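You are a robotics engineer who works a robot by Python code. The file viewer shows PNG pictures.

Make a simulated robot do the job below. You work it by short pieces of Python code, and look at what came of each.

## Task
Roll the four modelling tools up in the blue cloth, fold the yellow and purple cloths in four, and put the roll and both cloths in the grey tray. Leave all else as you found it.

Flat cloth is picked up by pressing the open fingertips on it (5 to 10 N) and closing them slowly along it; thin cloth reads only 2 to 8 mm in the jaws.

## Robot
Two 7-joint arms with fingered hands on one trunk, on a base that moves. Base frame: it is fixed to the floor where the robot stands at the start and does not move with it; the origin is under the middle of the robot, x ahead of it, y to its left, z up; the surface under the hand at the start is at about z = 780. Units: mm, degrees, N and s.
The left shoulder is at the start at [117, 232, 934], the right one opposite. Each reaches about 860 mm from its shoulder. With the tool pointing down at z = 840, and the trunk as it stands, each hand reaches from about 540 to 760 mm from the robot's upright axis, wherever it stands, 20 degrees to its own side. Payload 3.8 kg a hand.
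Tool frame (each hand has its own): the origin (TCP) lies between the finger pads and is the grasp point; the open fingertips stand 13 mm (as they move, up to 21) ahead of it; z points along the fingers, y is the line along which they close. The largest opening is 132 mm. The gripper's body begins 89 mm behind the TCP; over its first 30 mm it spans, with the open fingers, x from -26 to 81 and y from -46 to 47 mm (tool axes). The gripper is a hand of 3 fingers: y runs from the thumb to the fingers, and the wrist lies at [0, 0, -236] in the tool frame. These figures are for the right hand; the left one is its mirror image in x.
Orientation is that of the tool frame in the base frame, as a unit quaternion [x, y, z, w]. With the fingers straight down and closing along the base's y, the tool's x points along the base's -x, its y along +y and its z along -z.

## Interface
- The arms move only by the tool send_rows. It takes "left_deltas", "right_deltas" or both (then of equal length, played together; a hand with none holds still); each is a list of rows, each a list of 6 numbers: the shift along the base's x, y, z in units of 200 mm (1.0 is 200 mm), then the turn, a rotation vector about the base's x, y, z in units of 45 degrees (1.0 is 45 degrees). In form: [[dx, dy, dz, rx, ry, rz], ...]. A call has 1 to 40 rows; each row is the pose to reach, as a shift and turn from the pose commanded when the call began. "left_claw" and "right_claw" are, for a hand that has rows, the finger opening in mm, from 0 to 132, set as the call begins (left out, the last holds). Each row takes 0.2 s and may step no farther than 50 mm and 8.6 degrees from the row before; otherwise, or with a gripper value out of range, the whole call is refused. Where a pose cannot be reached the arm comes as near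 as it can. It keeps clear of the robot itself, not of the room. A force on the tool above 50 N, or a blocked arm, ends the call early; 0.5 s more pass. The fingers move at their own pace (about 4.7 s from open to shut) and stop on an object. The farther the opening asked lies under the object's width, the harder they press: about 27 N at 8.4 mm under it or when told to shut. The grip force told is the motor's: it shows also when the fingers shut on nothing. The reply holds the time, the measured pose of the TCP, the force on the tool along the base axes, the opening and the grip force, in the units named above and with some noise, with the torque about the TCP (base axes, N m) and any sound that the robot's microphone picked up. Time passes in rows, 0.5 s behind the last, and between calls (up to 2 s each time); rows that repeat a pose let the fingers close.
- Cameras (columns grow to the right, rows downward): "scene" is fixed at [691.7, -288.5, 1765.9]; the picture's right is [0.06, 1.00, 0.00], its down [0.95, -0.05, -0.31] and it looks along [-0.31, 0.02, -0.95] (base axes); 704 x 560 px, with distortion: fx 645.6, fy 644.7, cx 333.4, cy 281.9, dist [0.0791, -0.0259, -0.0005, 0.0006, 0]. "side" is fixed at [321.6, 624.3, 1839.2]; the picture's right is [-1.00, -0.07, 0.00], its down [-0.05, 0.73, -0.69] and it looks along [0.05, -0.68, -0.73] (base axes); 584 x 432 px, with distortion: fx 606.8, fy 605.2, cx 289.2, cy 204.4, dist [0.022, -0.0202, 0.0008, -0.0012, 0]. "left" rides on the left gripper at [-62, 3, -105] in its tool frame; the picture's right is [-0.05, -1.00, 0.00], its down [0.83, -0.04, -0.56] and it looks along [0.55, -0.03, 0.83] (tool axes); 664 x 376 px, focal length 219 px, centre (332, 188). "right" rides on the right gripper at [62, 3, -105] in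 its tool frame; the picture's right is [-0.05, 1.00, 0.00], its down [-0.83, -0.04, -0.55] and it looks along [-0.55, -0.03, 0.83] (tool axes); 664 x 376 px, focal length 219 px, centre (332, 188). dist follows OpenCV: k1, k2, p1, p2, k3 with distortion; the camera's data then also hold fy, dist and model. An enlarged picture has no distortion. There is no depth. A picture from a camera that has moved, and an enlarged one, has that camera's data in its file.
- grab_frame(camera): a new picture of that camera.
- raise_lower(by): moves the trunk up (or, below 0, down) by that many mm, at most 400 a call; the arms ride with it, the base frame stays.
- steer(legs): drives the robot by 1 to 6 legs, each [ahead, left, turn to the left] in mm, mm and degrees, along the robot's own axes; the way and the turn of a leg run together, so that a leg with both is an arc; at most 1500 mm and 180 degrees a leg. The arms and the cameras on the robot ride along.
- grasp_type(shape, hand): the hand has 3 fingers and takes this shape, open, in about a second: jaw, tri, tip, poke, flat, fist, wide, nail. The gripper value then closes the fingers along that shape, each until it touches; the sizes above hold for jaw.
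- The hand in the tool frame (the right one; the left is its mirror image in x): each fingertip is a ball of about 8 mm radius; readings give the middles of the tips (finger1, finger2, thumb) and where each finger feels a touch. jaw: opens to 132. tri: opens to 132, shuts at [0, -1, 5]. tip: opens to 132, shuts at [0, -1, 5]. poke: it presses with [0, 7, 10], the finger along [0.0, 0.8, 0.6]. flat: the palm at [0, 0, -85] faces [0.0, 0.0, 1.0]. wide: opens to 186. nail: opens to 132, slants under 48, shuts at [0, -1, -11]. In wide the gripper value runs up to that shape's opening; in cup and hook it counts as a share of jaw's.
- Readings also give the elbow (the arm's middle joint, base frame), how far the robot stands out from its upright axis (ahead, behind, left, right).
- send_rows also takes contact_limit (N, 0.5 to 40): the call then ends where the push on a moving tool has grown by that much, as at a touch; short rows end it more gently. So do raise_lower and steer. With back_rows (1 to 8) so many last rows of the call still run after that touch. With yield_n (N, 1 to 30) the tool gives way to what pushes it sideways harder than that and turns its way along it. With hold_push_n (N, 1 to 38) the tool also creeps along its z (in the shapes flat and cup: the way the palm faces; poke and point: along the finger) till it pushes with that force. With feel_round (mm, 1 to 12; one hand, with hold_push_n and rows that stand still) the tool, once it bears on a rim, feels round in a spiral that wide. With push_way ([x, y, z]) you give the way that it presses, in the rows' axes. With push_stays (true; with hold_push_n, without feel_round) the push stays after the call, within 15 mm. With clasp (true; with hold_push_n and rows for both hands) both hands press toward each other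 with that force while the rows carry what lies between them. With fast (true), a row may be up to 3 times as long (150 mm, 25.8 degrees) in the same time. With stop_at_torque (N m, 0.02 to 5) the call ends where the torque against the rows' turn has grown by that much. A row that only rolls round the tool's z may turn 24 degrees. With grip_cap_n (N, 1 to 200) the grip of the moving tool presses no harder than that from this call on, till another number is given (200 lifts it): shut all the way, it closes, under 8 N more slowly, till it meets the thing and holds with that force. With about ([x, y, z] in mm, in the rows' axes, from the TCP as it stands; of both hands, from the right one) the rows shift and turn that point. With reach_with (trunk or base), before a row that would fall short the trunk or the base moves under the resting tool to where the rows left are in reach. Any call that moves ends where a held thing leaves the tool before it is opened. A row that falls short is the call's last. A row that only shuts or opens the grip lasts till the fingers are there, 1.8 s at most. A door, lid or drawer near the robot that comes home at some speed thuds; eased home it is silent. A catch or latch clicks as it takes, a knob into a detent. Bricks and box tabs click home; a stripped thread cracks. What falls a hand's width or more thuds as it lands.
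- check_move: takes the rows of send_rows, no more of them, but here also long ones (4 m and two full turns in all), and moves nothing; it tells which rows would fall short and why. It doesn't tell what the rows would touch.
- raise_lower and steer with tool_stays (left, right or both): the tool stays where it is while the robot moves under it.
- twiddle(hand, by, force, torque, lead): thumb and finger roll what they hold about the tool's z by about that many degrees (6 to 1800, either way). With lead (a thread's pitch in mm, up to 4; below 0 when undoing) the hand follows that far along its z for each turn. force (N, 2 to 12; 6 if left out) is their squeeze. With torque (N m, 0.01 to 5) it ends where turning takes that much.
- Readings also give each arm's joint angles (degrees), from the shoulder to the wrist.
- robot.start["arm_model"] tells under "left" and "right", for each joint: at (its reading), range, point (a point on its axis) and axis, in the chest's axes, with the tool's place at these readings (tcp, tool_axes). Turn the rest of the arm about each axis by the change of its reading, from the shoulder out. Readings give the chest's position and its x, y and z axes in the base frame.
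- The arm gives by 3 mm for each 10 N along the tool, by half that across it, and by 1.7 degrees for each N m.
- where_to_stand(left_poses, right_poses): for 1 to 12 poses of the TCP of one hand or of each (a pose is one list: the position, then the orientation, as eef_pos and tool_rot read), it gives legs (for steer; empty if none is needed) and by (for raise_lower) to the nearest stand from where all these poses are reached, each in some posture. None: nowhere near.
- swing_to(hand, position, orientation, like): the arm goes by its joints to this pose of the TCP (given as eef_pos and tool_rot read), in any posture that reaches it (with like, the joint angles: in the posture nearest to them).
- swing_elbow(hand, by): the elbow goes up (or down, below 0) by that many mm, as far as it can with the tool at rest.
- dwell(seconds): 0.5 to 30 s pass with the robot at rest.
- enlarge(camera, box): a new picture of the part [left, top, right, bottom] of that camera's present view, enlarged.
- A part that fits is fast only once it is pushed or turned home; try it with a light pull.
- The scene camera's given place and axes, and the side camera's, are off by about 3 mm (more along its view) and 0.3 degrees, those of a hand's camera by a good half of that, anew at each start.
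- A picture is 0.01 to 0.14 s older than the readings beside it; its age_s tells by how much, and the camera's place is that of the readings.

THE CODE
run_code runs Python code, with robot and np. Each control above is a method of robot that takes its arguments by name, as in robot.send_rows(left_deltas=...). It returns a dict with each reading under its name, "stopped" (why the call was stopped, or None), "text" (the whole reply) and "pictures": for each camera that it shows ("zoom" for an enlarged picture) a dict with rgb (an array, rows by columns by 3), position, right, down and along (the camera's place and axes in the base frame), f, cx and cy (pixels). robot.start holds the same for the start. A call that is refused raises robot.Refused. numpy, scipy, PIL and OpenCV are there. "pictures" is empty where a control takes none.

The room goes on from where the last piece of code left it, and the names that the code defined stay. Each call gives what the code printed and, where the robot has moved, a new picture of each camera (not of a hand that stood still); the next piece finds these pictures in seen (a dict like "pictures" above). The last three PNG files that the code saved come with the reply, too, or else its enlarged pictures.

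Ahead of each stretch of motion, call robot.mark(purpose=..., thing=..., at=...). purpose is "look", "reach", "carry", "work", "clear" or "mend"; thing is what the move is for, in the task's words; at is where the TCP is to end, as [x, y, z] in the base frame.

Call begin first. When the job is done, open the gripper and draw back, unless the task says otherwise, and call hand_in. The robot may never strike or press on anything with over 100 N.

Request:
begin()

```text
The code runs in /workdir/runs/start0.
t: 0.0
left_eef_pos: [468.8, -92.9, 892.8]
left_tool_rot: [0.003, 1.0, 0.004, -0.003]
left_wrist_force: [0.0, 0.0, 0.0]
left_torque: [0.0, 0.0, 0.0]
left_gripper_width: 131.8
left_grasp_force: 0.1
left_shape: jaw
left_fingertips: [[-12.0, 74.5, 5.2], [12.0, 74.7, 5.0], [0.4, -74.7, 3.9]]
left_joint angles: [152.3, 30.8, -78.0, 78.1, -65.0, 98.5, -7.7]
left_elbow: [404.9, 192.0, 1074.8]
right_eef_pos: [325.3, -434.3, 924.5]
right_tool_rot: [0.004, 1.0, 0.002, 0.002]
right_wrist_force: [0.0, 0.0, 0.0]
right_torque: [0.0, 0.0, 0.0]
right_gripper_width: 131.8
right_grasp_force: 0.1
right_shape: jaw
right_fingertips: [[12.7, 73.5, 4.7], [-11.6, 74.0, 5.2], [-0.2, -74.7, 4.5]]
right_joint angles: [155.4, 14.0, 76.6, 118.4, 53.1, 101.6, -17.8]
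right_elbow: [391.9, -154.0, 1085.1]
trunk travel left (down, up): [-215.0, 266.0]
robot x, y, heading: [-3.4, -1.2, -0.1]
stands out: [560.0, 300.0, 290.0, 520.0]
chest position: [71.1, -0.2, 922.1]
chest axes: [[0.7957, 0.0, -0.6057], [0.0, 1.0, 0.0], [0.6057, 0.0, 0.7957]]
at 0 s; pictures: scene, right, left, side
```

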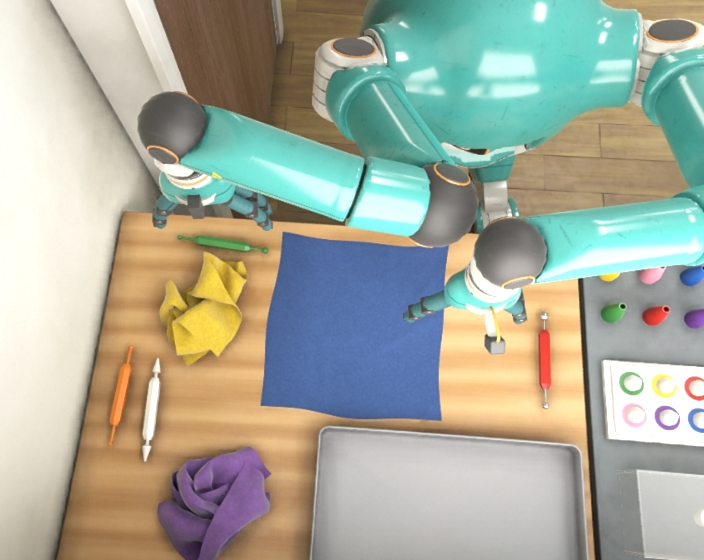

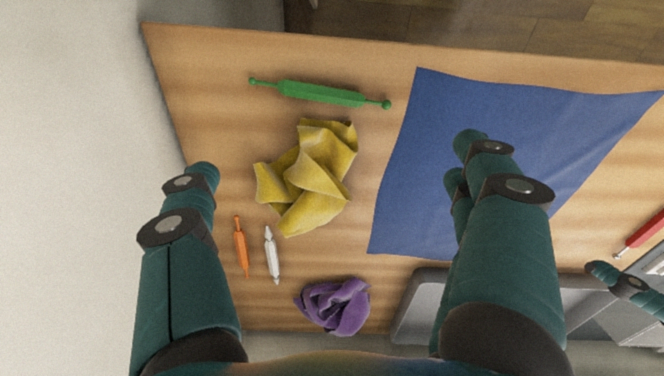

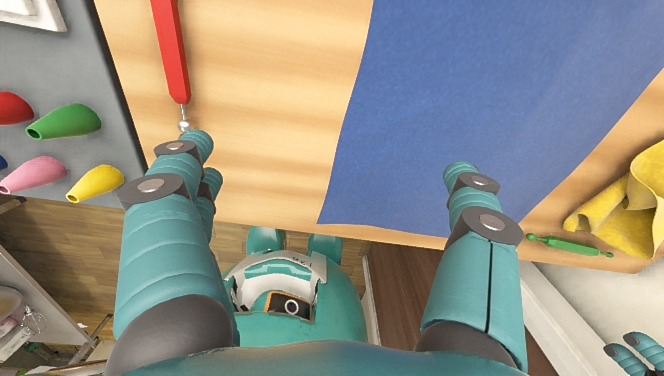

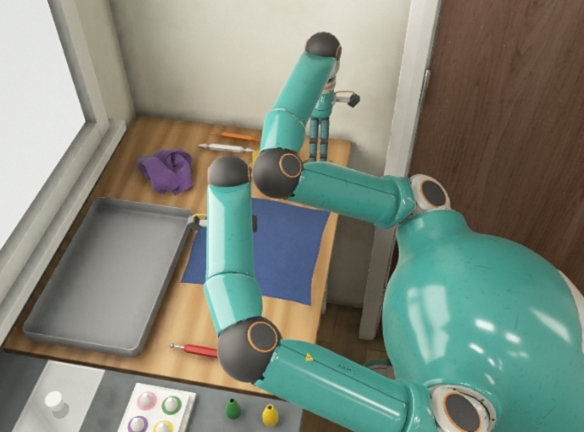

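```python
import numpy as np, cv2, json
from PIL import Image
S=robot.start
print(S.keys())
print({k:(v if k!='rgb' else v.shape) for k,v in S['pictures']['scene'].items()})
print({k:(v if k!='rgb' else v.shape) for k,v in S['pictures']['right'].items()})
print(json.dumps(S['arm_model'],default=lambda o:np.array(o).tolist()))
r=robot.enlarge(camera='scene',box=[90,200,330,400]); z1=r['pictures']['zoom']
print({k:(v if k!='rgb' else v.shape) for k,v in z1.items()})
r=robot.enlarge(camera='scene',box=[60,380,330,560]); z2=r['pictures']['zoom']
r=robot.enlarge(camera='scene',box=[240,200,620,560]); z3=r['pictures']['zoom']
```

```text
dict_keys(['stopped', 'text', 't', 'left_eef_pos', 'left_tool_rot', 'left_wrist_force', 'left_torque', 'left_gripper_width', 'left_grasp_force', 'left_shape', 'left_fingertips', 'left_joint angles', 'left_elbow', 'right_eef_pos', 'right_tool_rot', 'right_wrist_force', 'right_torque', 'right_gripper_width', 'right_grasp_force', 'right_shape', 'right_fingertips', 'right_joint angles', 'right_elbow', 'trunk travel left (down, up)', 'robot x, y, heading', 'stands out', 'chest position', 'chest axes', 'pictures', 'arm_model'])
{'position': array([ 691.7, -288.5, 1765.9]), 'right': array([0.0566, 0.9984, 0.    ]), 'down': array([ 0.9498, -0.0538, -0.3083]), 'along': array([-0.3078,  0.0174, -0.9513]), 'f': 645.6, 'cx': 333.4, 'cy': 281.9, 'fy': 644.7, 'dist': array([ 0.0791, -0.0259, -0.0005,  0.0006,  0.    ]), 'model': 'radial', 'age_s': 0.083, 'rgb': (560, 704, 3)}
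{'position': array([ 263.2, -431.5, 1029.5]), 'right': array([0.0589, 0.9983, 0.0052]), 'down': array([ 0.829 , -0.0518,  0.5568]), 'along': array([ 0.5561, -0.0285, -0.8306]), 'f': 218.7, 'cx': 332.0, 'cy': 188.0, 'age_s': 0.031, 'rgb': (376, 664, 3)}
{"left": {"at": [152.26, 30.78, -77.97, 78.14, -64.96, 98.48, -7.68], "range": [[-66.0, 170.0], [-23.0, 147.0], [-147.0, 147.0], [2.0, 144.0], [-164.0, 164.0], [-115.0, 115.0], [-172.0, 172.0]], "point": [[20.0, 173.9, 0.0], [29.5, 231.5, 36.7], [73.3, 228.7, 122.9], [173.1, 192.5, 324.3], [188.3, 104.2, 368.0], [191.8, -94.5, 406.3], [224.9, -94.1, 362.4]], "axis": [[0.0, -0.9553, -0.2955], [-0.8851, -0.1376, 0.4447], [-0.4524, 0.0297, -0.8913], [0.8884, -0.0718, -0.4534], [-0.0172, 0.9818, -0.1891], [0.7916, 0.129, 0.5973], [-0.6016, -0.0069, 0.7988]], "slides": [false, false, false, false, false, false, false], "tcp": [333.9, -92.9, 217.5], "tool_axes": [[-0.7988, 0.0048, -0.6016], [-0.0004, 1.0, 0.0084], [0.6016, 0.0069, -0.7988]]}, "right": {"at": [155.39, 13.99, 76.58, 118.38, 53.14, 101.65, -17.76], "range": [[-66.0, 170.0], [-23.0, 147.0], [-147.0, 147.0], [2.0, 144.0], [-164.0, 164.0], [-115.0, 115.0], [-172.0, 172.0]], "point": [[20.0, -173.9, 0.0], [28.5, -231.4, 37.2], [68.7, -200.3, 119.5], [157.0, -153.9, 324.1], [130.5, -246.7, 349.5], [57.0, -435.1, 343.6], [90.5, -434.9, 299.9]], "axis": [[0.0, -0.9553, 0.2955], [0.9092, -0.1231, -0.3979], [0.4158, 0.3215, 0.8507], [0.8897, -0.3376, -0.3073], [-0.3634, -0.9312, -0.0291], [0.7548, -0.3126, 0.5767], [0.6082, 0.0043, -0.7938]], "slides": [false, false, false, false, false, false, false], "tcp": [200.8, -434.1, 156.0], "tool_axes": [[-0.7938, 0.008, -0.6082], [0.0037, 1.0, 0.0083], [0.6082, 0.0043, -0.7938]]}}
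{'position': array([ 691.7, -288.5, 1765.9]), 'right': array([0.0566, 0.9984, 0.    ]), 'down': array([ 0.9498, -0.0538, -0.3083]), 'along': array([-0.3078,  0.0174, -0.9513]), 'f': 1819.4, 'cx': 696.3, 'cy': 230.7, 'age_s': 0.083, 'rgb': (563, 704, 3)}
at 0 s; pictures: 002_zoom.png, 003_zoom.png, 004_zoom.png
```

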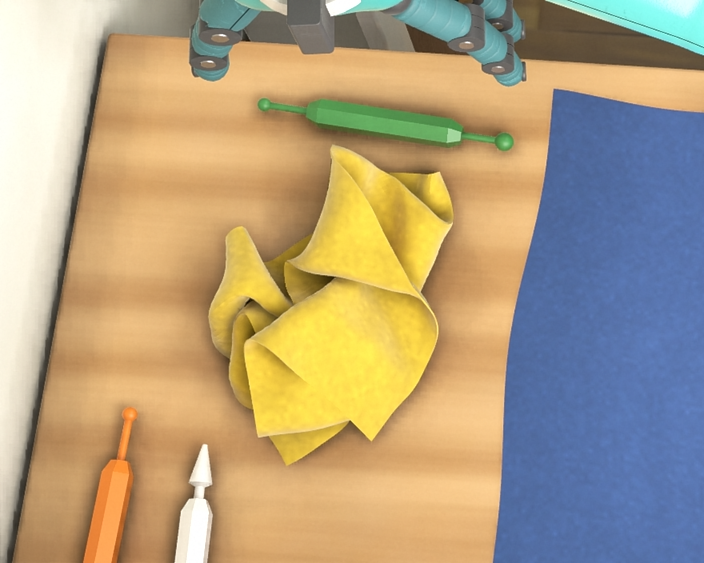

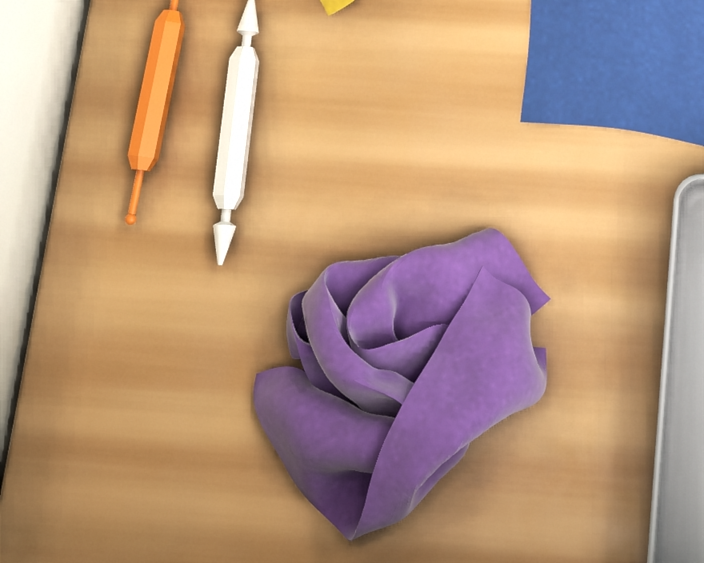

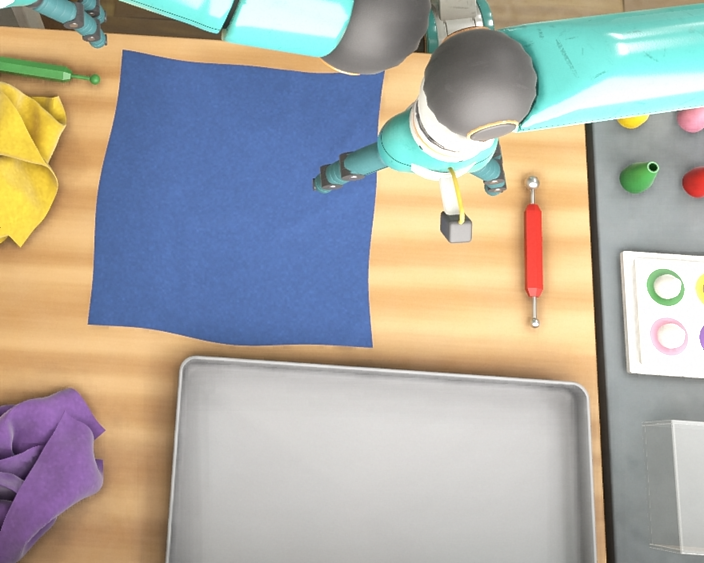

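```python
from scipy.spatial.transform import Rotation as Rot, Slerp
def Kof(p): return np.array([[p['f'],0,p['cx']],[0,p.get('fy',p['f']),p['cy']],[0,0,1.]])
def ray(p,u,v):
    if 'dist' in p:
        xy=cv2.undistortPoints(np.array([[[u,v]]],float),Kof(p),np.array(p['dist']))[0,0]
    else: xy=[(u-p['cx'])/p['f'],(v-p['cy'])/p.get('fy',p['f'])]
    d=xy[0]*np.array(p['right'])+xy[1]*np.array(p['down'])+np.array(p['along'])
    return np.array(p['position'],float),d/np.linalg.norm(d)
def onz(p,u,v,z=780):
    o,d=ray(p,u,v); return o+d*(z-o[2])/d[2]
def proj(p,P):
    P=np.asarray(P,float); sh=P.shape[:-1]; Q=P.reshape(-1,3)-np.array(p['position'])
    X=Q@np.array(p['right']);Y=Q@np.array(p['down']);Z=Q@np.array(p['along'])
    x=X/Z;y=Y/Z
    if 'dist' in p:
        k1,k2,p1,p2,k3=p['dist']; r2=x*x+y*y; k=1+k1*r2+k2*r2*r2+k3*r2**3
        x,y=x*k+2*p1*x*y+p2*(r2+2*x*x), y*k+p1*(r2+2*y*y)+2*p2*x*y
    u=x*p['f']+p['cx']; v=y*p.get('fy',p['f'])+p['cy']
    u=np.where(Z>0,u,-1e4)
    return np.stack([u,v],-1).reshape(sh+(2,))
def tri(*obs):
    A=np.zeros((3,3));b=np.zeros(3);rs=[]
    for p,u,v in obs:
        o,d=ray(p,u,v);M=np.eye(3)-np.outer(d,d);A+=M;b+=M@o;rs.append((o,M))
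    X=np.linalg.solve(A,b)
    return X.round(1),[round(float(np.linalg.norm(M@(X-o))),1) for o,M in rs]
def ortho(p,x0,x1,y0,y1,z=780,s=1.2,grid=50,name=None):
    # picture: right=+y, down=+x
    ys=y0+np.arange(int((y1-y0)*s))/s; xs=x0+np.arange(int((x1-x0)*s))/s
    Y,X=np.meshgrid(ys,xs); uv=proj(p,np.stack([X,Y,np.full_like(X,z)],-1)).astype(np.float32)
    im=cv2.remap(p['rgb'],uv[...,0],uv[...,1],cv2.INTER_CUBIC)
    if grid:
        ov=im.copy()
        for x in range(int(np.ceil(x0/grid))*grid,int(x1),grid):
            r=int((x-x0)*s); cv2.line(ov,(0,r),(im.shape[1],r),(255,255,255),1)
        for y in range(int(np.ceil(y0/grid))*grid,int(y1),grid):
            c=int((y-y0)*s); cv2.line(ov,(c,0),(c,im.shape[0]),(255,255,255),1)
        im=cv2.addWeighted(ov,0.3,im,0.7,0)
        for x in range(int(np.ceil(x0/grid))*grid,int(x1),grid):
            cv2.putText(im,str(x),(2,int((x-x0)*s)-2),0,0.4,(0,0,0),1,cv2.LINE_AA)
        for y in range(int(np.ceil(y0/grid))*grid,int(y1),grid):
            cv2.putText(im,str(y),(int((y-y0)*s)+2,12),0,0.4,(0,0,0),1,cv2.LINE_AA)
    if name: Image.fromarray(im).save(name)
    return im
P0=S['pictures']
ortho(P0['scene'],250,950,-700,200,name='a.png');
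ortho(P0['side'],250,1000,-700,200,name='b.png');
ortho(P0['right'],250,950,-700,200,name='c.png');
```

```text
at 0 s; pictures: a.png, b.png, c.png
```

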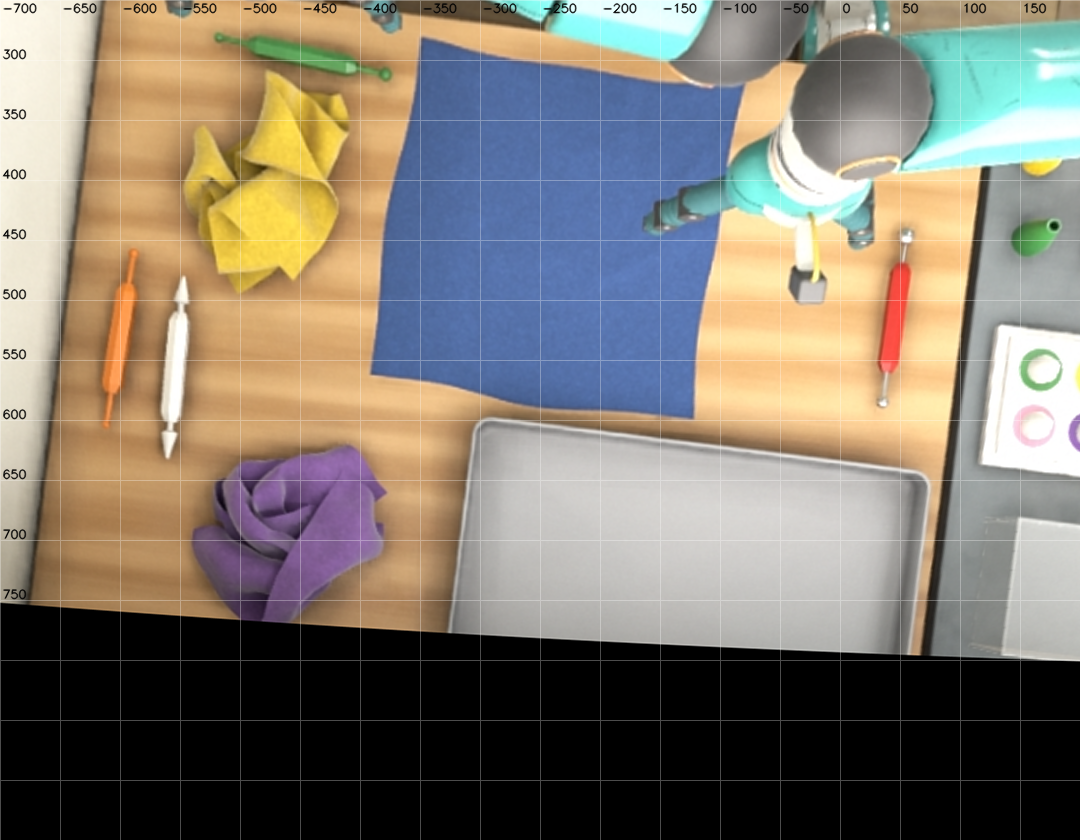

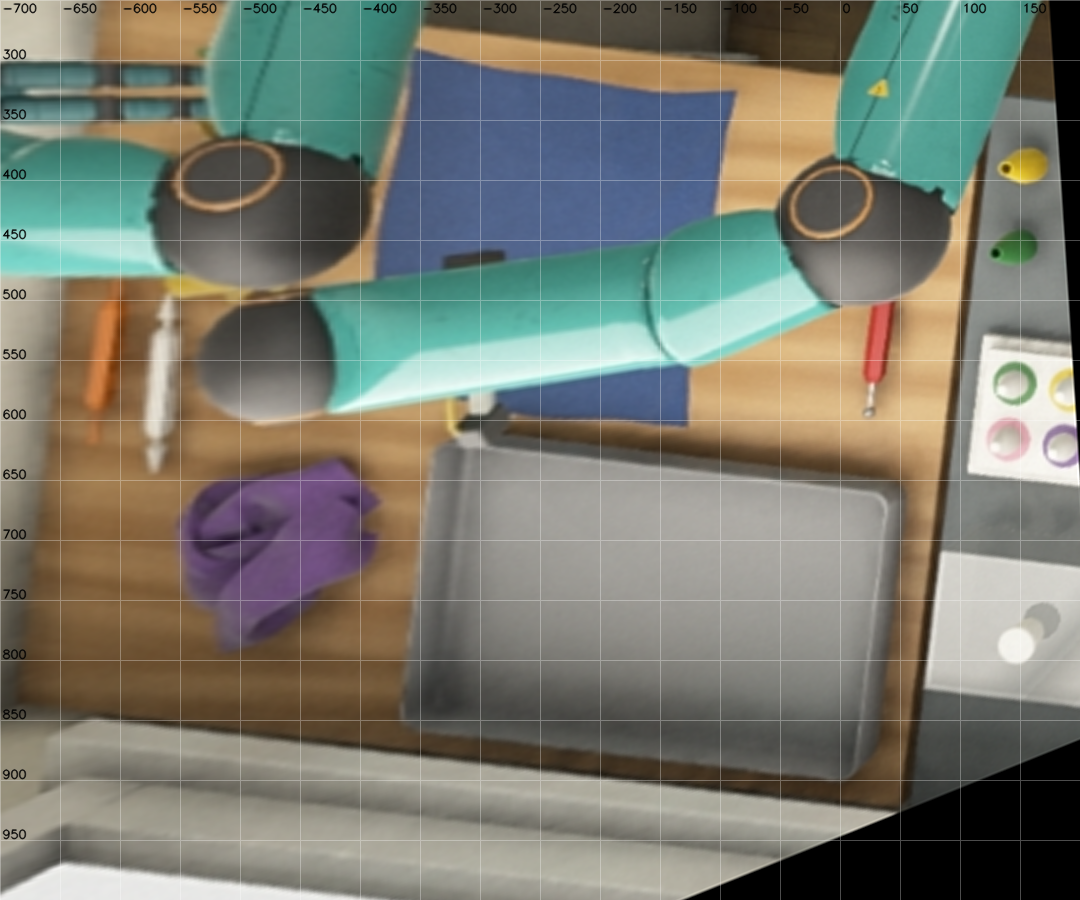

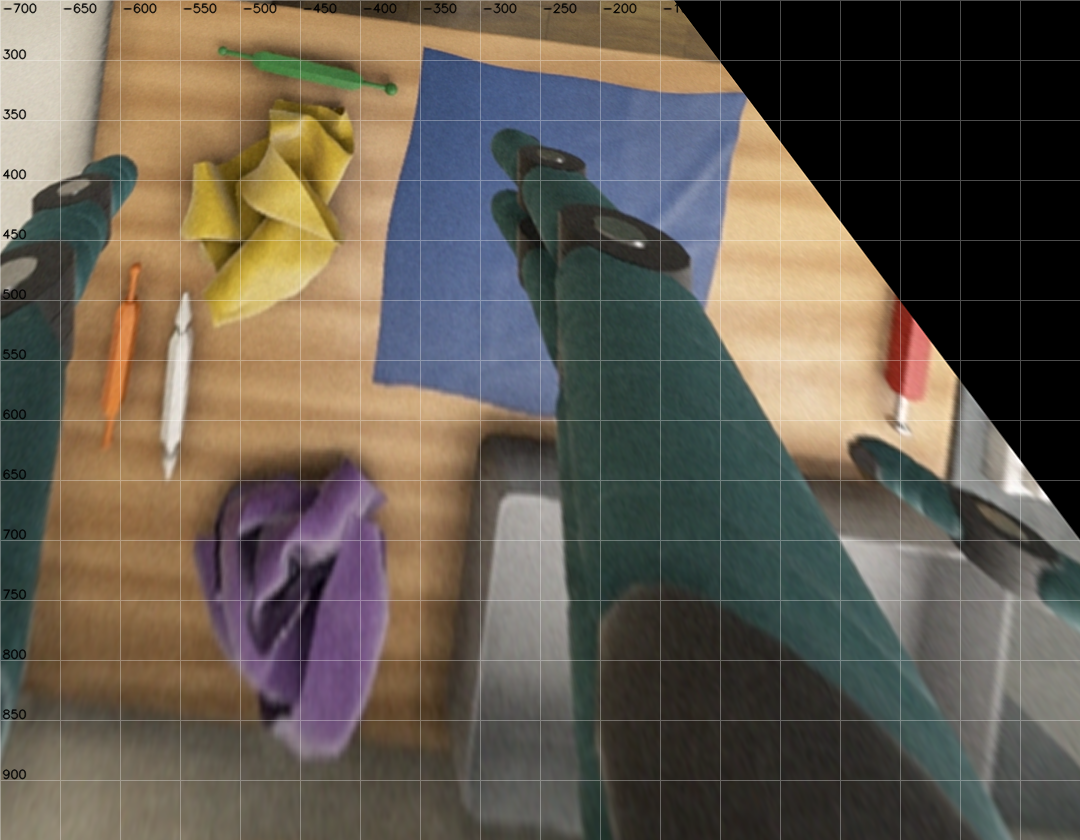

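```python
import datetime
def zoom(cam,box): return robot.enlarge(camera=cam,box=[int(b) for b in box])['pictures']['zoom']
def zoomat(cam,P,half,pic=None):
    p=pic or robot.grab_frame(camera=cam)['pictures'][cam]
    u,v=proj(p,P); H,W=p['rgb'].shape[:2]; hw=half; hh=half*H/W
    u=np.clip(u,hw,W-hw); v=np.clip(v,hh,H-hh)
    return zoom(cam,[u-hw,v-hh,u+hw,v+hh])
za=zoom('right',[220,50,430,170])
zb=zoom('left',[60,0,330,150])
zc=zoom('side',[110,110,290,240])
```

```text
at 0 s; pictures: 005_zoom.png, 006_zoom.png, 007_zoom.png
```

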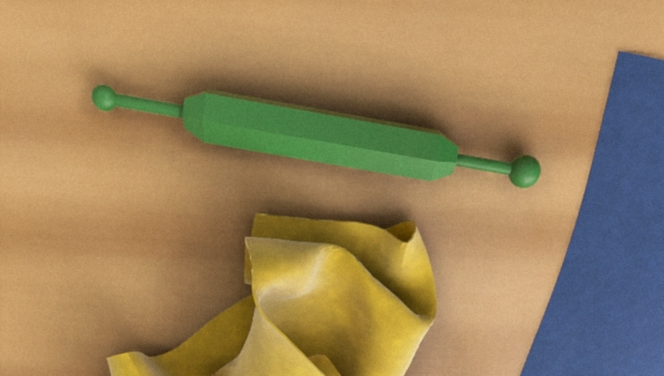

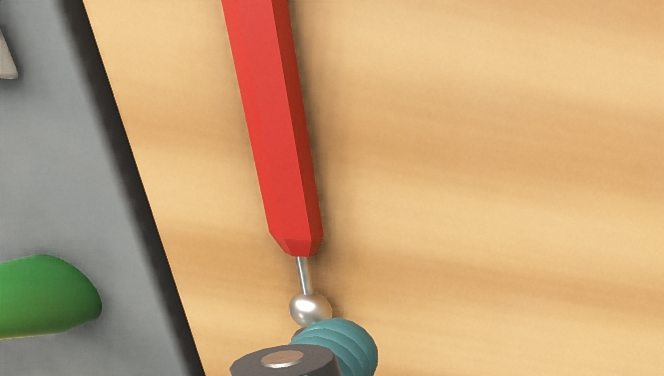

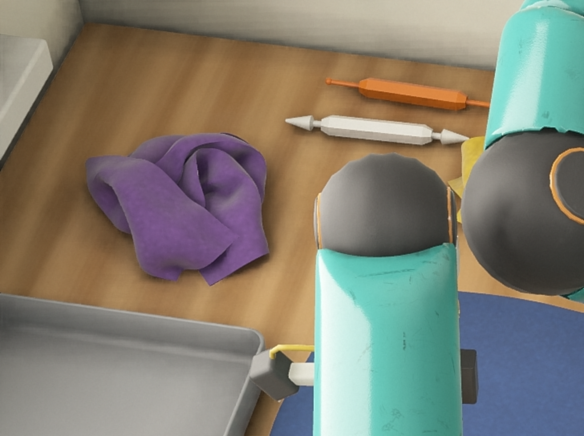

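```python
print('green a',tri((z1,264,105),(za,104,97)),'b',tri((z1,505,142),(za,525,171)))
print('blue c',tri((z1,554,89),(za,619,51)))
print('red near',tri((z3,532,183),(zb,310,309)))
print('white far',tri((z2,220,265),(zc,285,120)),'white near',tri((z1,205,444),(zc,468,139)))
print('orange far',tri((z2,131,219),(zc,329,82)))
print('purple corners',tri((z2,550,299),(zc,268,253)),tri((z2,483,267),(zc,235,244)),tri((z2,545,347),(zc,184,270)))
for nm,p,pts in [('green',z1,[(264,105),(505,142)]),('red',z3,[(532,183),(535,322)])]:
    print(nm,[onz(p,*q,788).round(1) for q in pts])
print('white',onz(z1,205,444,788),onz(z2,220,265,788)); print('orange',onz(z1,129,414,788),onz(z2,131,219,788))
print('blue',[onz(z3,*q,781).round(1) for q in [(124,50),(384,72),(372,347),(88,324)]])
print(onz(za,619,51),onz(z1,554,89),onz(P0['left'],317,222), onz(P0['side'],309,305))
def rows_to(hand,pos,R=None,cur=None):
    cur=cur or ST
    p0=np.array(cur[hand+'_eef_pos']);R0=Rot.from_quat(cur[hand+'_tool_rot'])
    rv=np.zeros(3) if R is None else np.degrees((R*R0.inv()).as_rotvec())/45
    return list((np.array(pos)-p0)/200)+list(rv)
ST=S
DOWN=Rot.from_quat([0,1,0,0])
def yawR(a): return Rot.from_euler('z',a,degrees=True)*DOWN
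for hand,pos,a in [('right',[303,-448,790],80),('right',[303,-448,790],-100),('right',[530,-600,790],-6),('right',[350,-230,790],84),('right',[350,-230,790],-96),('left',[515,45,790],-6),('left',[350,-230,790],84),('left',[350,-230,790],-96)]:
    r=robot.check_move(**{hand+'_deltas':[rows_to(hand,pos,yawR(a))]}); print(hand,pos,a,r['text'])
```

```text
green a (array([ 289.8, -510.9,  798.1]), [2.4, 2.4]) b (array([ 319.6, -377.1,  797.2]), [0.8, 0.8])
blue c (array([ 286.8, -349.2,  791.1]), [1.7, 1.7])
red near (array([447.8,  56.9, 775.3]), [1.3, 1.3])
white far (array([ 635.8, -554.9,  795.5]), [2.9, 2.9]) white near (array([ 486.9, -540.7,  797.2]), [3.1, 3.1])
orange far (array([ 608.2, -605.1,  794.6]), [2.8, 2.8])
purple corners (array([ 641.5, -382.1,  808.3]), [21.5, 21.5]) (array([ 646.7, -409.8,  798.9]), [4.5, 4.5]) (array([ 685. , -379.5,  796.9]), [1.2, 1.2])
green [array([ 284.9, -515.7,  788. ]), array([ 315.6, -377.2,  788. ])]
red [array([449.7,  52.1, 788. ]), array([585.3,  33.6, 788. ])]
white [ 482.01372537 -544.51075884  788.        ] [ 632.68953701 -558.176937    788.        ]
orange [ 462.9849782  -586.46830538  788.        ] [ 605.05045087 -608.50843465  788.        ]
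blue [array([ 281.9, -347.3,  781. ]), array([321.6, -79.8, 781. ]), array([ 599.1, -122.2,  781. ]), array([ 562.2, -390.9,  781. ])]
[ 288.93750648 -346.78528787  780.        ] [ 281.08947076 -348.5683987   780.        ] [326.2076467  -80.02562084 780.        ] [328.20019861 -87.27227541 780.        ]
right [303, -448, 790] 80 every row is in reach
right fingertips at the last pose, as now bent (base frame): [[228.0, -447.0, 785.0], [232.0, -423.0, 785.0], [377.0, -461.0, 786.0]]
right [303, -448, 790] -100 every row is in reach
right fingertips at the last pose, as now bent (base frame): [[378.0, -449.0, 785.0], [374.0, -472.0, 785.0], [229.0, -435.0, 786.0]]
right [530, -600, 790] -6 every row is in reach
right fingertips at the last pose, as now bent (base frame): [[526.0, -525.0, 785.0], [550.0, -527.0, 785.0], [522.0, -674.0, 786.0]]
right [350, -230, 790] 84 right hand would fall short: row 1 (row 1: joint 1, 2, 4 at its end (1 is at the shoulder); short by 40.0 mm and 13.0 degrees; another posture of the arm reaches the last pose; with reach_with the robot looks for a place from which the rows are in reach)
right fingertips at the last pose, as now bent (base frame): [[275.0, -234.0, 785.0], [278.0, -210.0, 785.0], [425.0, -238.0, 786.0]]
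right [350, -230, 790] -96 right hand would fall short: row 1 (row 1: joint 2, 4, 6 at its end (1 is at the shoulder); short by 39.0 mm and 15.0 degrees; another posture of the arm reaches the last pose; with reach_with the robot looks for a place from which the rows are in reach)
right fingertips at the last pose, as now bent (base frame): [[425.0, -226.0, 785.0], [422.0, -249.0, 785.0], [275.0, -222.0, 786.0]]
left [515, 45, 790] -6 every row is in reach
left fingertips at the last pose, as now bent (base frame): [[534.0, 117.0, 785.0], [511.0, 120.0, 785.0], [507.0, -30.0, 786.0]]
left [350, -230, 790] 84 left hand would fall short: row 1 (row 1: the arm would meet the other arm; short by 196.0 mm and 80.0 degrees; the last pose is in reach with the trunk moved by 50.0 mm; with reach_with the robot looks for a place from which the rows are in reach)
left fingertips at the last pose, as now bent (base frame): [[277.0, -210.0, 785.0], [275.0, -234.0, 785.0], [424.0, -238.0, 786.0]]
left [350, -230, 790] -96 left hand would fall short: row 1 (row 1: the arm would meet the other arm; short by 197.0 mm and 90.0 degrees; the last pose is in reach with the trunk moved by 50.0 mm; with reach_with the robot looks for a place from which the rows are in reach)
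left fingertips at the last pose, as now bent (base frame): [[422.0, -250.0, 785.0], [425.0, -226.0, 785.0], [275.0, -222.0, 786.0]]
at 0 s; pictures: scene, side
```

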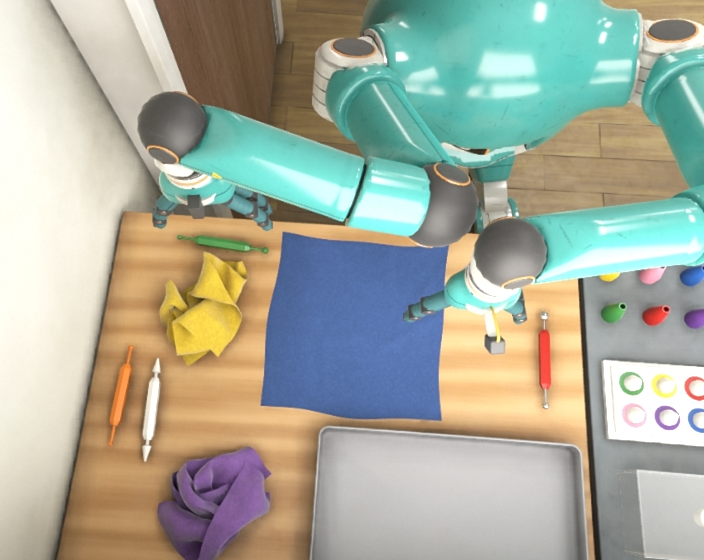

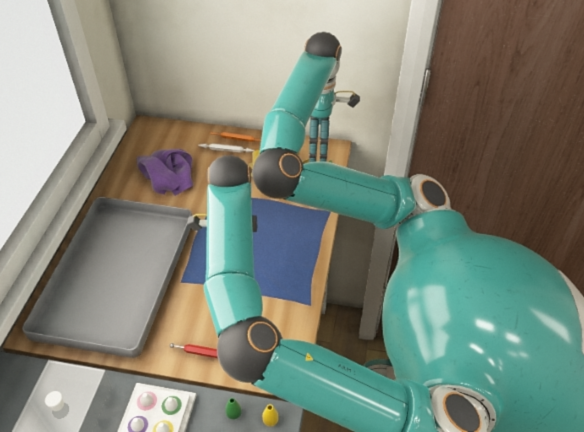

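```python
import shutil,importlib.util,os
print('gcc',shutil.which('gcc'),shutil.which('cc'),[ (m,importlib.util.find_spec(m) is not None) for m in ['numba','matplotlib']],os.cpu_count())
def pose(p,R): return list(map(float,p))+list(map(float,R.as_quat()))
def tiltR(yaw,ax,ang): return Rot.from_rotvec(np.radians(ang)*np.array(ax,float)/np.linalg.norm(ax))*yawR(yaw)
L=[pose([520,-355,793],yawR(-8)),pose([520,43,793],yawR(-8)),pose([435,-260,800],tiltR(-8,[1,-.14,0],20)),pose([450,-150,810],tiltR(-8,[1,-.14,0],-65))]
Rr=[pose([350,-335,793],yawR(-8)),pose([365,-220,810],yawR(-8)),pose([538,-597,793],yawR(-8)),pose([308,-446,793],yawR(78))]
r=robot.where_to_stand(left_poses=L,right_poses=Rr); print(r['text'])
r=robot.where_to_stand(left_poses=L); print(r['text'])
r=robot.where_to_stand(right_poses=Rr); print(r['text'])
zd=zoom('side',[300,0,584,432])
ze=zoom('scene',[0,0,330,260])
zf=zoom('right',[0,0,440,250])
```

```text
gcc None None [('numba', False), ('matplotlib', False)] 2
legs: [[75.0, -150.0, 0.0], [0.0, 0.0, -30.0]]
by: 100.0
legs: [[75.0, -150.0, 0.0], [0.0, 0.0, -15.0]]
by: 100.0
legs: [[0.0, -150.0, 0.0]]
by: 0.0
at 0 s; pictures: scene, side, 020_zoom.png, 021_zoom.png, 022_zoom.png
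```

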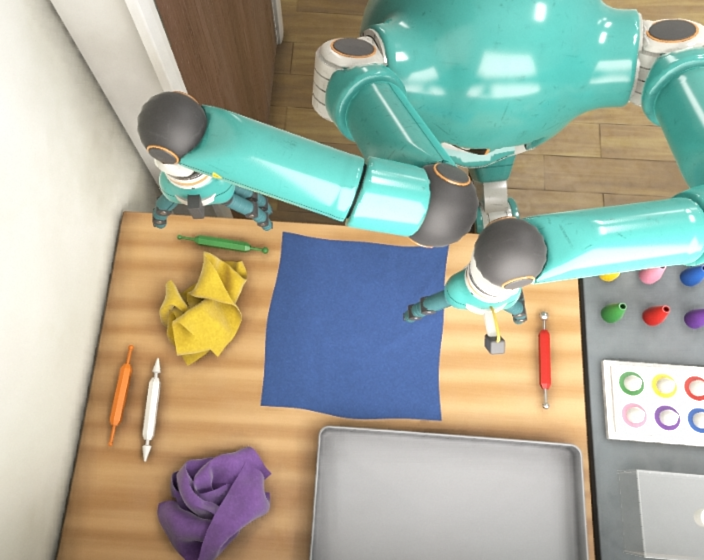

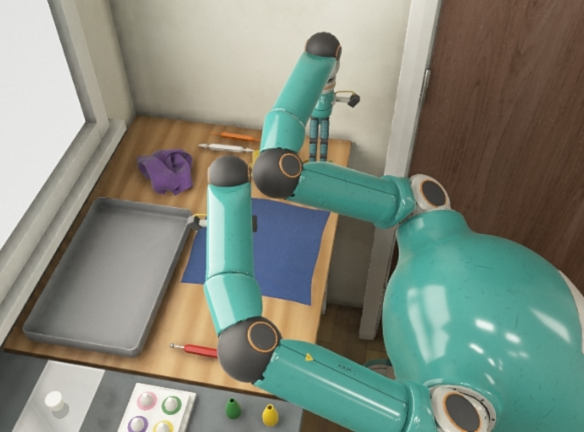

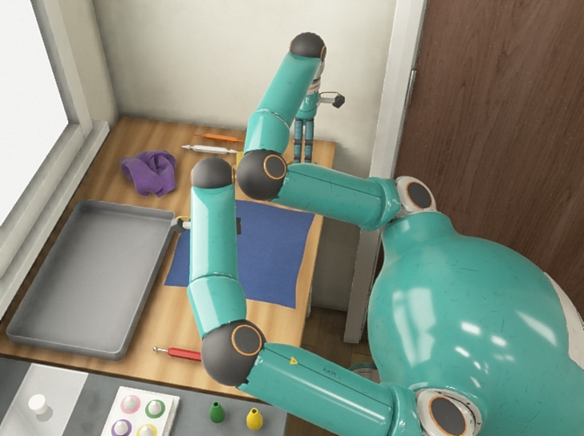

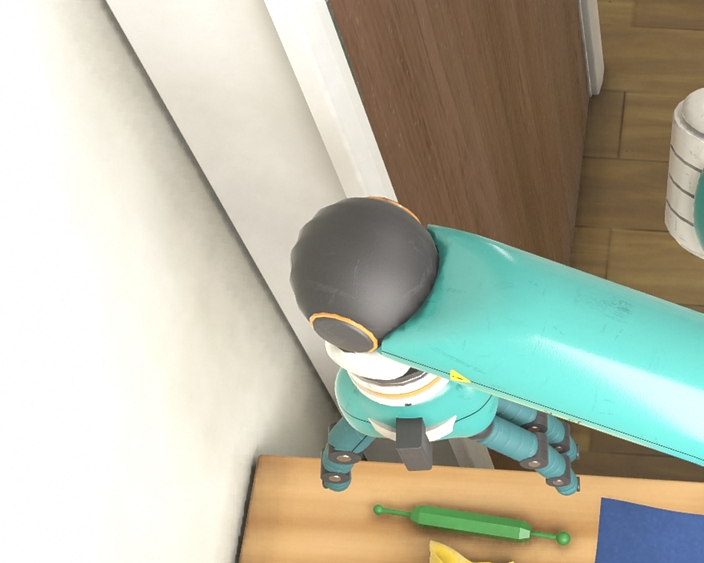

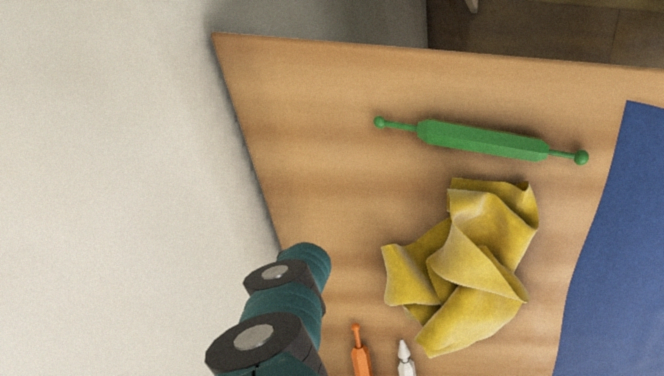

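```python
def vline(*obs):
    A=np.zeros((2,2));b=np.zeros(2)
    for p,u,v in obs:
        o,d=ray(p,u,v);d=d[:2]/np.linalg.norm(d[:2]);M=np.eye(2)-np.outer(d,d);A+=M;b+=M@o[:2]
    return np.linalg.solve(A,b).round(0)
for nm,(p,u,v) in dict(wall_frame=(ze,105,0),wf2=(ze,290,345),frame_front=(ze,265,0),ff2=(ze,345,195),frame_door=(ze,328,0),fd2=(ze,398,200)).items():
    o,d=ray(p,u,v); print(nm,'dir',(d[1]/d[0]).round(3),[onz(p,u,v,z).round(0) for z in (0,800,1200)])
print('door bottom',onz(ze,590,100,0),onz(ze,572,270,0),onz(ze,604,92,0))
print('frame foot side',onz(zd,343,337,0),onz(zd,362,343,0))
print('frame foot scene',onz(ze,490,462,0), 'right cam',onz(zf,478,10,0),onz(zf,430,20,0))
print(vline((ze,265,0),(zd,398,0)),vline((ze,328,0),(zd,424,0)),vline((ze,105,0),(zd,396,0)))
print('table corners',onz(zf,212,32),onz(ze,258,457),onz(zd,337,142),onz(zd,122,116))
print('table front',onz(P0['left'],215,215),onz(P0['left'],440,245),onz(P0['right'],640,62))
print('right edge',onz(P0['scene'],60,550),onz(P0['scene'],93,380))
print('left edge',onz(P0['scene'],579,280),onz(P0['scene'],591,550))
zg=zoom('side',[330,150,480,400])
zh=zoom('left',[0,80,230,230])
zi=zoom('side',[0,180,260,400])
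```

```text
wall_frame dir 0.526 [array([ -913., -1133.,     0.]), array([-186., -750.,  800.]), array([ 177., -559., 1200.])]
wf2 dir 0.543 [array([-301., -827.,    0.]), array([ 149., -583.,  800.]), array([ 374., -461., 1200.])]
frame_front dir 0.376 [array([-899., -887.,    0.]), array([-179., -616.,  800.]), array([ 182., -480., 1200.])]
ff2 dir 0.378 [array([-543., -756.,    0.]), array([  17., -544.,  800.]), array([ 296., -438., 1200.])]
frame_door dir 0.316 [array([-894., -790.,    0.]), array([-176., -563.,  800.]), array([ 184., -449., 1200.])]
fd2 dir 0.319 [array([-530., -678.,    0.]), array([  24., -502.,  800.]), array([ 300., -413., 1200.])]
door bottom [-687.80754212 -392.6330221     0.        ] [-398.66191985 -427.12913763    0.        ] [-700.93108329 -371.19926369    0.        ]
frame foot side [ 158.22070463 -505.93225786    0.        ] [  93.85445057 -486.79509475    0.        ]
frame foot scene [-105.15041874 -547.05916074    0.        ] right cam [ 155.44265135 -471.46644607    0.        ] [ 167.47217235 -590.73580044    0.        ]
[ 156. -490.] [ 110. -473.] [ 147. -575.]
table corners [ 237.94800005 -602.03537193  780.        ] [ 232.596077   -610.17506496  780.        ] [ 237.02228095 -615.44300495  780.        ] [ 828.30763043 -685.40280897  780.        ]
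table front [331.2141511   54.68838394 780.        ] [ 291.00871244 -259.03727212  780.        ] [ 298.40644737 -124.59991936  780.        ]
right edge [ 742.13294024 -671.29946211  780.        ] [ 508.23935194 -642.67327802  780.        ]
left edge [391.69263857 119.27532596 780.        ] [783.88753587  63.93547517 780.        ]
at 0 s; pictures: 024_zoom.png, 025_zoom.png, 026_zoom.png
```

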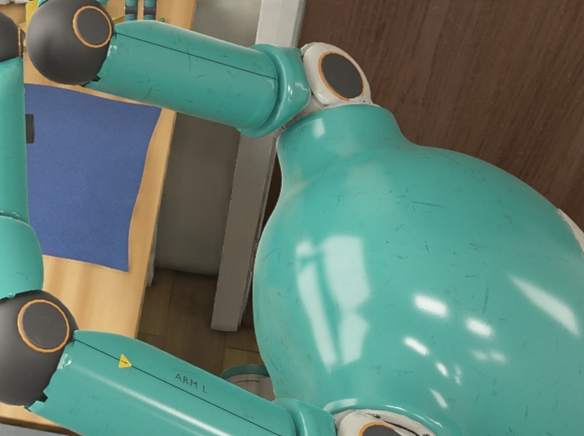

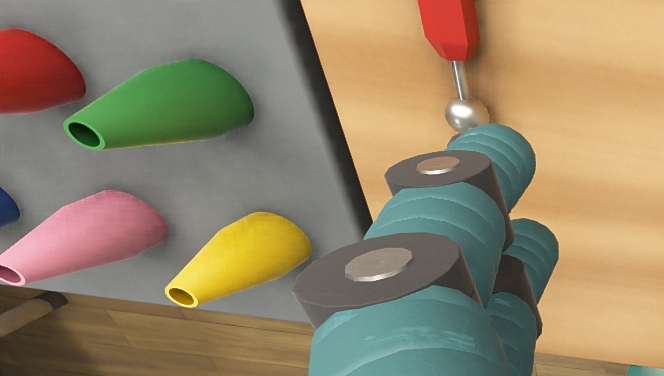

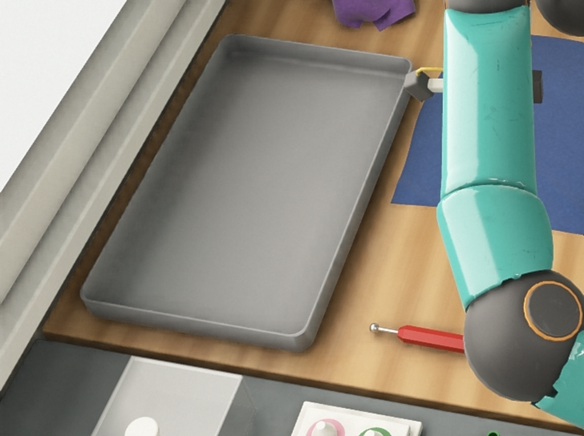

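```python
AM={h:{k:np.array(v,float) for k,v in S['arm_model'][h].items()} for h in('left','right')}
def rotm(a,th):
    a=a/np.linalg.norm(a);K=np.array([[0,-a[2],a[1]],[a[2],0,-a[0]],[-a[1],a[0],0]])
    return np.eye(3)+np.sin(th)*K+(1-np.cos(th))*K@K
def chest_of(st): return np.array(st['chest position'],float),np.array(st['chest axes'],float).T
def fk(h,q,ch):
    m=AM[h];R=np.eye(3);t=np.zeros(3);pts=[];axs=[]
    for i in range(7):
        p=R@m['point'][i]+t;a=R@m['axis'][i];pts.append(p);axs.append(a)
        Ri=rotm(a,np.radians(q[i]-m['at'][i]));R=Ri@R;t=Ri@(t-p)+p
    c,C=ch
    return C@(R@m['tcp']+t)+c, C@R@m['tool_axes'].T, np.array(pts)@C.T+c, np.array(axs)@C.T
ch0=chest_of(S)
for h in AM:
    p,R,pts,_=fk(h,S[h+'_joint angles'],ch0);print(p.round(1),R.round(2).tolist(),pts.round(0).tolist())
def ik(h,pos,R,q0,ch,it=60):
    q=np.array(q0,float);lo,hi=AM[h]['range'].T;Rt=R.as_matrix()
    for _ in range(it):
        p,Rc,pts,axs=fk(h,q,ch)
        e=np.r_[(np.array(pos)-p)/200,Rot.from_matrix(Rt@Rc.T).as_rotvec()]
        if np.linalg.norm(e)<1e-3:break
        J=np.vstack([np.cross(axs,p-pts).T/200,axs.T])
        for _ in range(3):
            dq=J.T@np.linalg.solve(J@J.T+0.002*np.eye(6),e)
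            bad=((q<=lo+2)&(dq<0))|((q>=hi-2)&(dq>0))
            if not bad.any():break
            J[:,bad]=0
        dq=np.degrees(dq);dq*=min(1,15/max(1e-9,abs(dq).max()));q=np.clip(q+dq,lo+2,hi-2)
    return q,np.linalg.norm(e),pts[3]
def postures(h,pos,R,ch,n=30):
    rng=np.random.default_rng(0);lo,hi=AM[h]['range'].T;out=[]
    for _ in range(n):
        q,e,el=ik(h,pos,R,lo+(hi-lo)*rng.uniform(.15,.85,7),ch)
        if e<5e-3: out.append((q.round(0),el.round(0)))
    return sorted(out,key=lambda o:o[0][2])
for hand,pos,a in [('right',[435,-285,795],-8),('right',[350,-335,795],-8),('right',[365,-220,810],-8),('right',[375,-100,795],-8),('left',[435,-270,795],-8)]:
    r=robot.check_move(**{hand+'_deltas':[rows_to(hand,pos,yawR(a))]}); print(hand,pos,a,r['text'].split('\n')[0])
    o=postures(hand,pos,yawR(a),ch0)
    for q,el in o[::max(1,len(o)//5)]: print('   ',q,el)
```

```text
[469.  -92.9 893.2] [[-1.0, 0.0, -0.0], [0.0, 1.0, 0.01], [0.0, 0.01, -1.0]] [[87.0, 174.0, 910.0], [117.0, 231.0, 933.0], [204.0, 229.0, 976.0], [405.0, 192.0, 1076.0], [444.0, 104.0, 1101.0], [470.0, -95.0, 1130.0], [470.0, -94.0, 1075.0]]
[ 325.1 -434.4  924.5] [[-1.0, 0.01, 0.0], [0.01, 1.0, 0.0], [-0.0, 0.0, -1.0]] [[87.0, -174.0, 910.0], [116.0, -232.0, 934.0], [198.0, -201.0, 976.0], [392.0, -154.0, 1085.0], [387.0, -247.0, 1121.0], [324.0, -435.0, 1161.0], [325.0, -435.0, 1106.0]]
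right [435, -285, 795] -8 every row is in reach
    [ 168.   98. -120.  125.  110.  -85.  -28.] [ 238. -509. 1049.]
    [ 27. 145.   9. 119. -45.  62. 133.] [ 200. -426. 1151.]
    [  8. 127.  39. 118. 119. -79. -33.] [ 221. -489. 1073.]
    [132. -18.  78. 126.  79. 113.  17.] [363. -21. 910.]
    [-50. 122. 103. 117. 107. -93. -28.] [ 240. -510. 1006.]
right [350, -335, 795] -8 every row is in reach
    [138. 119. -83. 139. -68.  94. 149.] [ 141. -547. 1002.]
    [ 68. 136. -25. 136. -54.  71. 136.] [ 108. -491. 1111.]
    [   4.  101.   56.  133.  112. -100.  -28.] [ 156. -554.  970.]
    [130.  -9.  75. 139.  71. 112.  -7.] [395. -64. 912.]
    [-64. 102. 116. 133. 111. -91. -32.] [ 138. -546. 1018.]
right [365, -220, 810] -8 right hand would fall short: row 1 (row 1: joint 2, 6 at its end (1 is at the shoulder); short by 44.0 mm and 1.0 degrees; another posture of the arm reaches the last pose; with reach_with the robot looks for a place from which the rows are in reach)
    [131.  93. -67. 139. 116. -94.  -5.] [ 274. -503. 1014.]
    [ 33. 145.  18. 133. -44.  63. 150.] [ 179. -425. 1160.]
    [ 10. 129.  49. 132. -56.  79. 164.] [ 221. -479. 1087.]
    [-22. 125.  82. 131. -63.  88. 169.] [ 243. -493. 1044.]
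    [-37. 125.  99. 131. 115. -92.  -9.] [ 251. -496. 1025.]
    [-61. 128. 124. 131. 111. -99.  -6.] [ 266. -497.  992.]
right [375, -100, 795] -8 right hand would fall short: row 1 (row 1: joint 2, 6 at its end (1 is at the shoulder); short by 165.0 mm and 4.0 degrees; another posture of the arm reaches the last pose; with reach_with the robot looks for a place from which the rows are in reach)
    [ 167.   66. -110.  132.  119.  -69.    4.] [ 332. -381. 1125.]
    [ 152.   68.  -91.  132.  -66.   79. -170.] [ 358. -396. 1074.]
    [ 114.   56.  -45.  131.  106. -110.   21.] [ 410. -375.  920.]
    [ 112.   55.  -43.  131.  105. -113.   22.] [ 412. -371.  910.]
    [ 112.   54.  -42.  131.  -75.  113. -158.] [ 412. -370.  908.]
    [ 112.   54.  -42.  131.  105. -113.   22.] [ 412. -370.  909.]
left [435, -270, 795] -8 left hand would fall short: row 1 (row 1: the arm would meet the other arm; short by 191.0 mm and 7.0 degrees; another posture of the arm reaches the last pose; with reach_with the robot looks for a place from which the rows are in reach)
    [ 162.   -6. -107.   41.  -41.   83.  -27.] [ 321.    6. 1045.]
    [148.  -5. -76.  41. -77.  95. -19.] [349.  15. 998.]
    [145.  -7. -67.  41. -87.  99. -19.] [351.  13. 983.]
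    [ 138.  -11.  -47.   40. -110.  108.  -20.] [347.   4. 950.]
    [ 134.  -15.  -36.   40.   57. -112.  157.] [340.  -4. 934.]
    [ 134.  -15.  -34.   40.   54. -113.  157.] [339.  -5. 931.]
    [ 134.  -15.  -34.   40.   54. -113.  157.] [339.  -5. 931.]
at 0 s; pictures: scene, side
```

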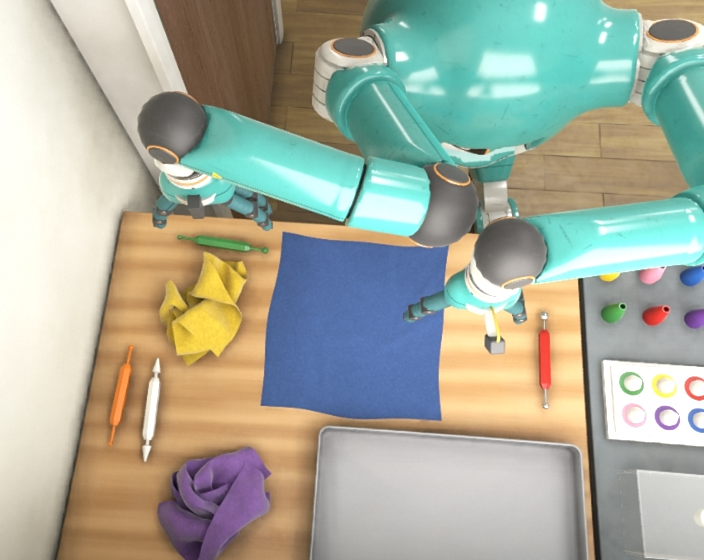

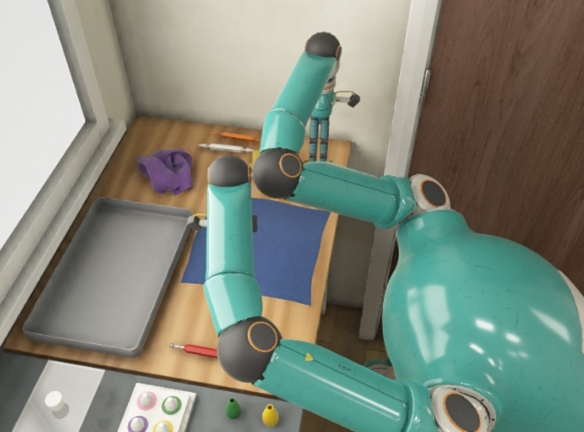

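```python
def show(r,hands=('left','right')):
    print('t',r['t'],'stopped',r['stopped'])
    for h in hands:
        if h+'_eef_pos' in r:
            R=Rot.from_quat(r[h+'_tool_rot']).as_matrix()
            print(h,'pos',r[h+'_eef_pos'],'z',R[:,2].round(2),'y',R[:,1].round(2),'w',r[h+'_gripper_width'],'gf',r[h+'_grasp_force'],'F',r[h+'_wrist_force'],'elb',r[h+'_elbow'],'q',np.round(r[h+'_joint angles']).astype(int).tolist())
robot.mark(purpose='reach',thing='green modelling tool',at=[307,-446,794])
r=robot.raise_lower(by=220,tool_stays='both'); ST=r
print(r['text'])
```

```text
t: 1.6
left_eef_pos: [468.8, -92.5, 891.2]
left_tool_rot: [0.003, 1.0, 0.004, -0.003]
left_wrist_force: [0.0, -0.1, -0.2]
left_torque: [0.01, 0.0, 0.01]
left_gripper_width: 131.8
left_grasp_force: 0.1
left_shape: jaw
left_fingertips: [[-12.0, 74.5, 5.2], [12.0, 74.7, 5.0], [0.4, -74.7, 3.9]]
left_joint angles: [143.3, 30.1, -81.7, 81.9, -68.7, 91.3, -7.6]
left_elbow: [405.3, 196.9, 1112.9]
right_eef_pos: [325.2, -434.1, 923.7]
right_tool_rot: [0.005, 1.0, 0.003, 0.001]
right_wrist_force: [0.0, -0.1, 0.0]
right_torque: [0.03, 0.0, 0.01]
right_gripper_width: 131.8
right_grasp_force: 0.1
right_shape: jaw
right_fingertips: [[12.7, 73.5, 4.7], [-11.6, 74.0, 5.2], [-0.2, -74.7, 4.5]]
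right_joint angles: [146.1, 11.1, 85.4, 124.8, 61.9, 96.3, -18.1]
right_elbow: [393.9, -148.0, 1115.1]
right hand out of reach, approached as far as the arm can: row 1
trunk travel left (down, up): [-284.0, 198.0]
robot x, y, heading: [-3.4, -1.2, -0.1]
stands out: [560.0, 290.0, 300.0, 520.0]
chest position: [57.8, -0.1, 987.1]
chest axes: [[0.8345, 0.0, -0.5511], [0.0, 1.0, 0.0], [0.5511, 0.0, 0.8345]]
at 2 s; pictures: scene, side
```

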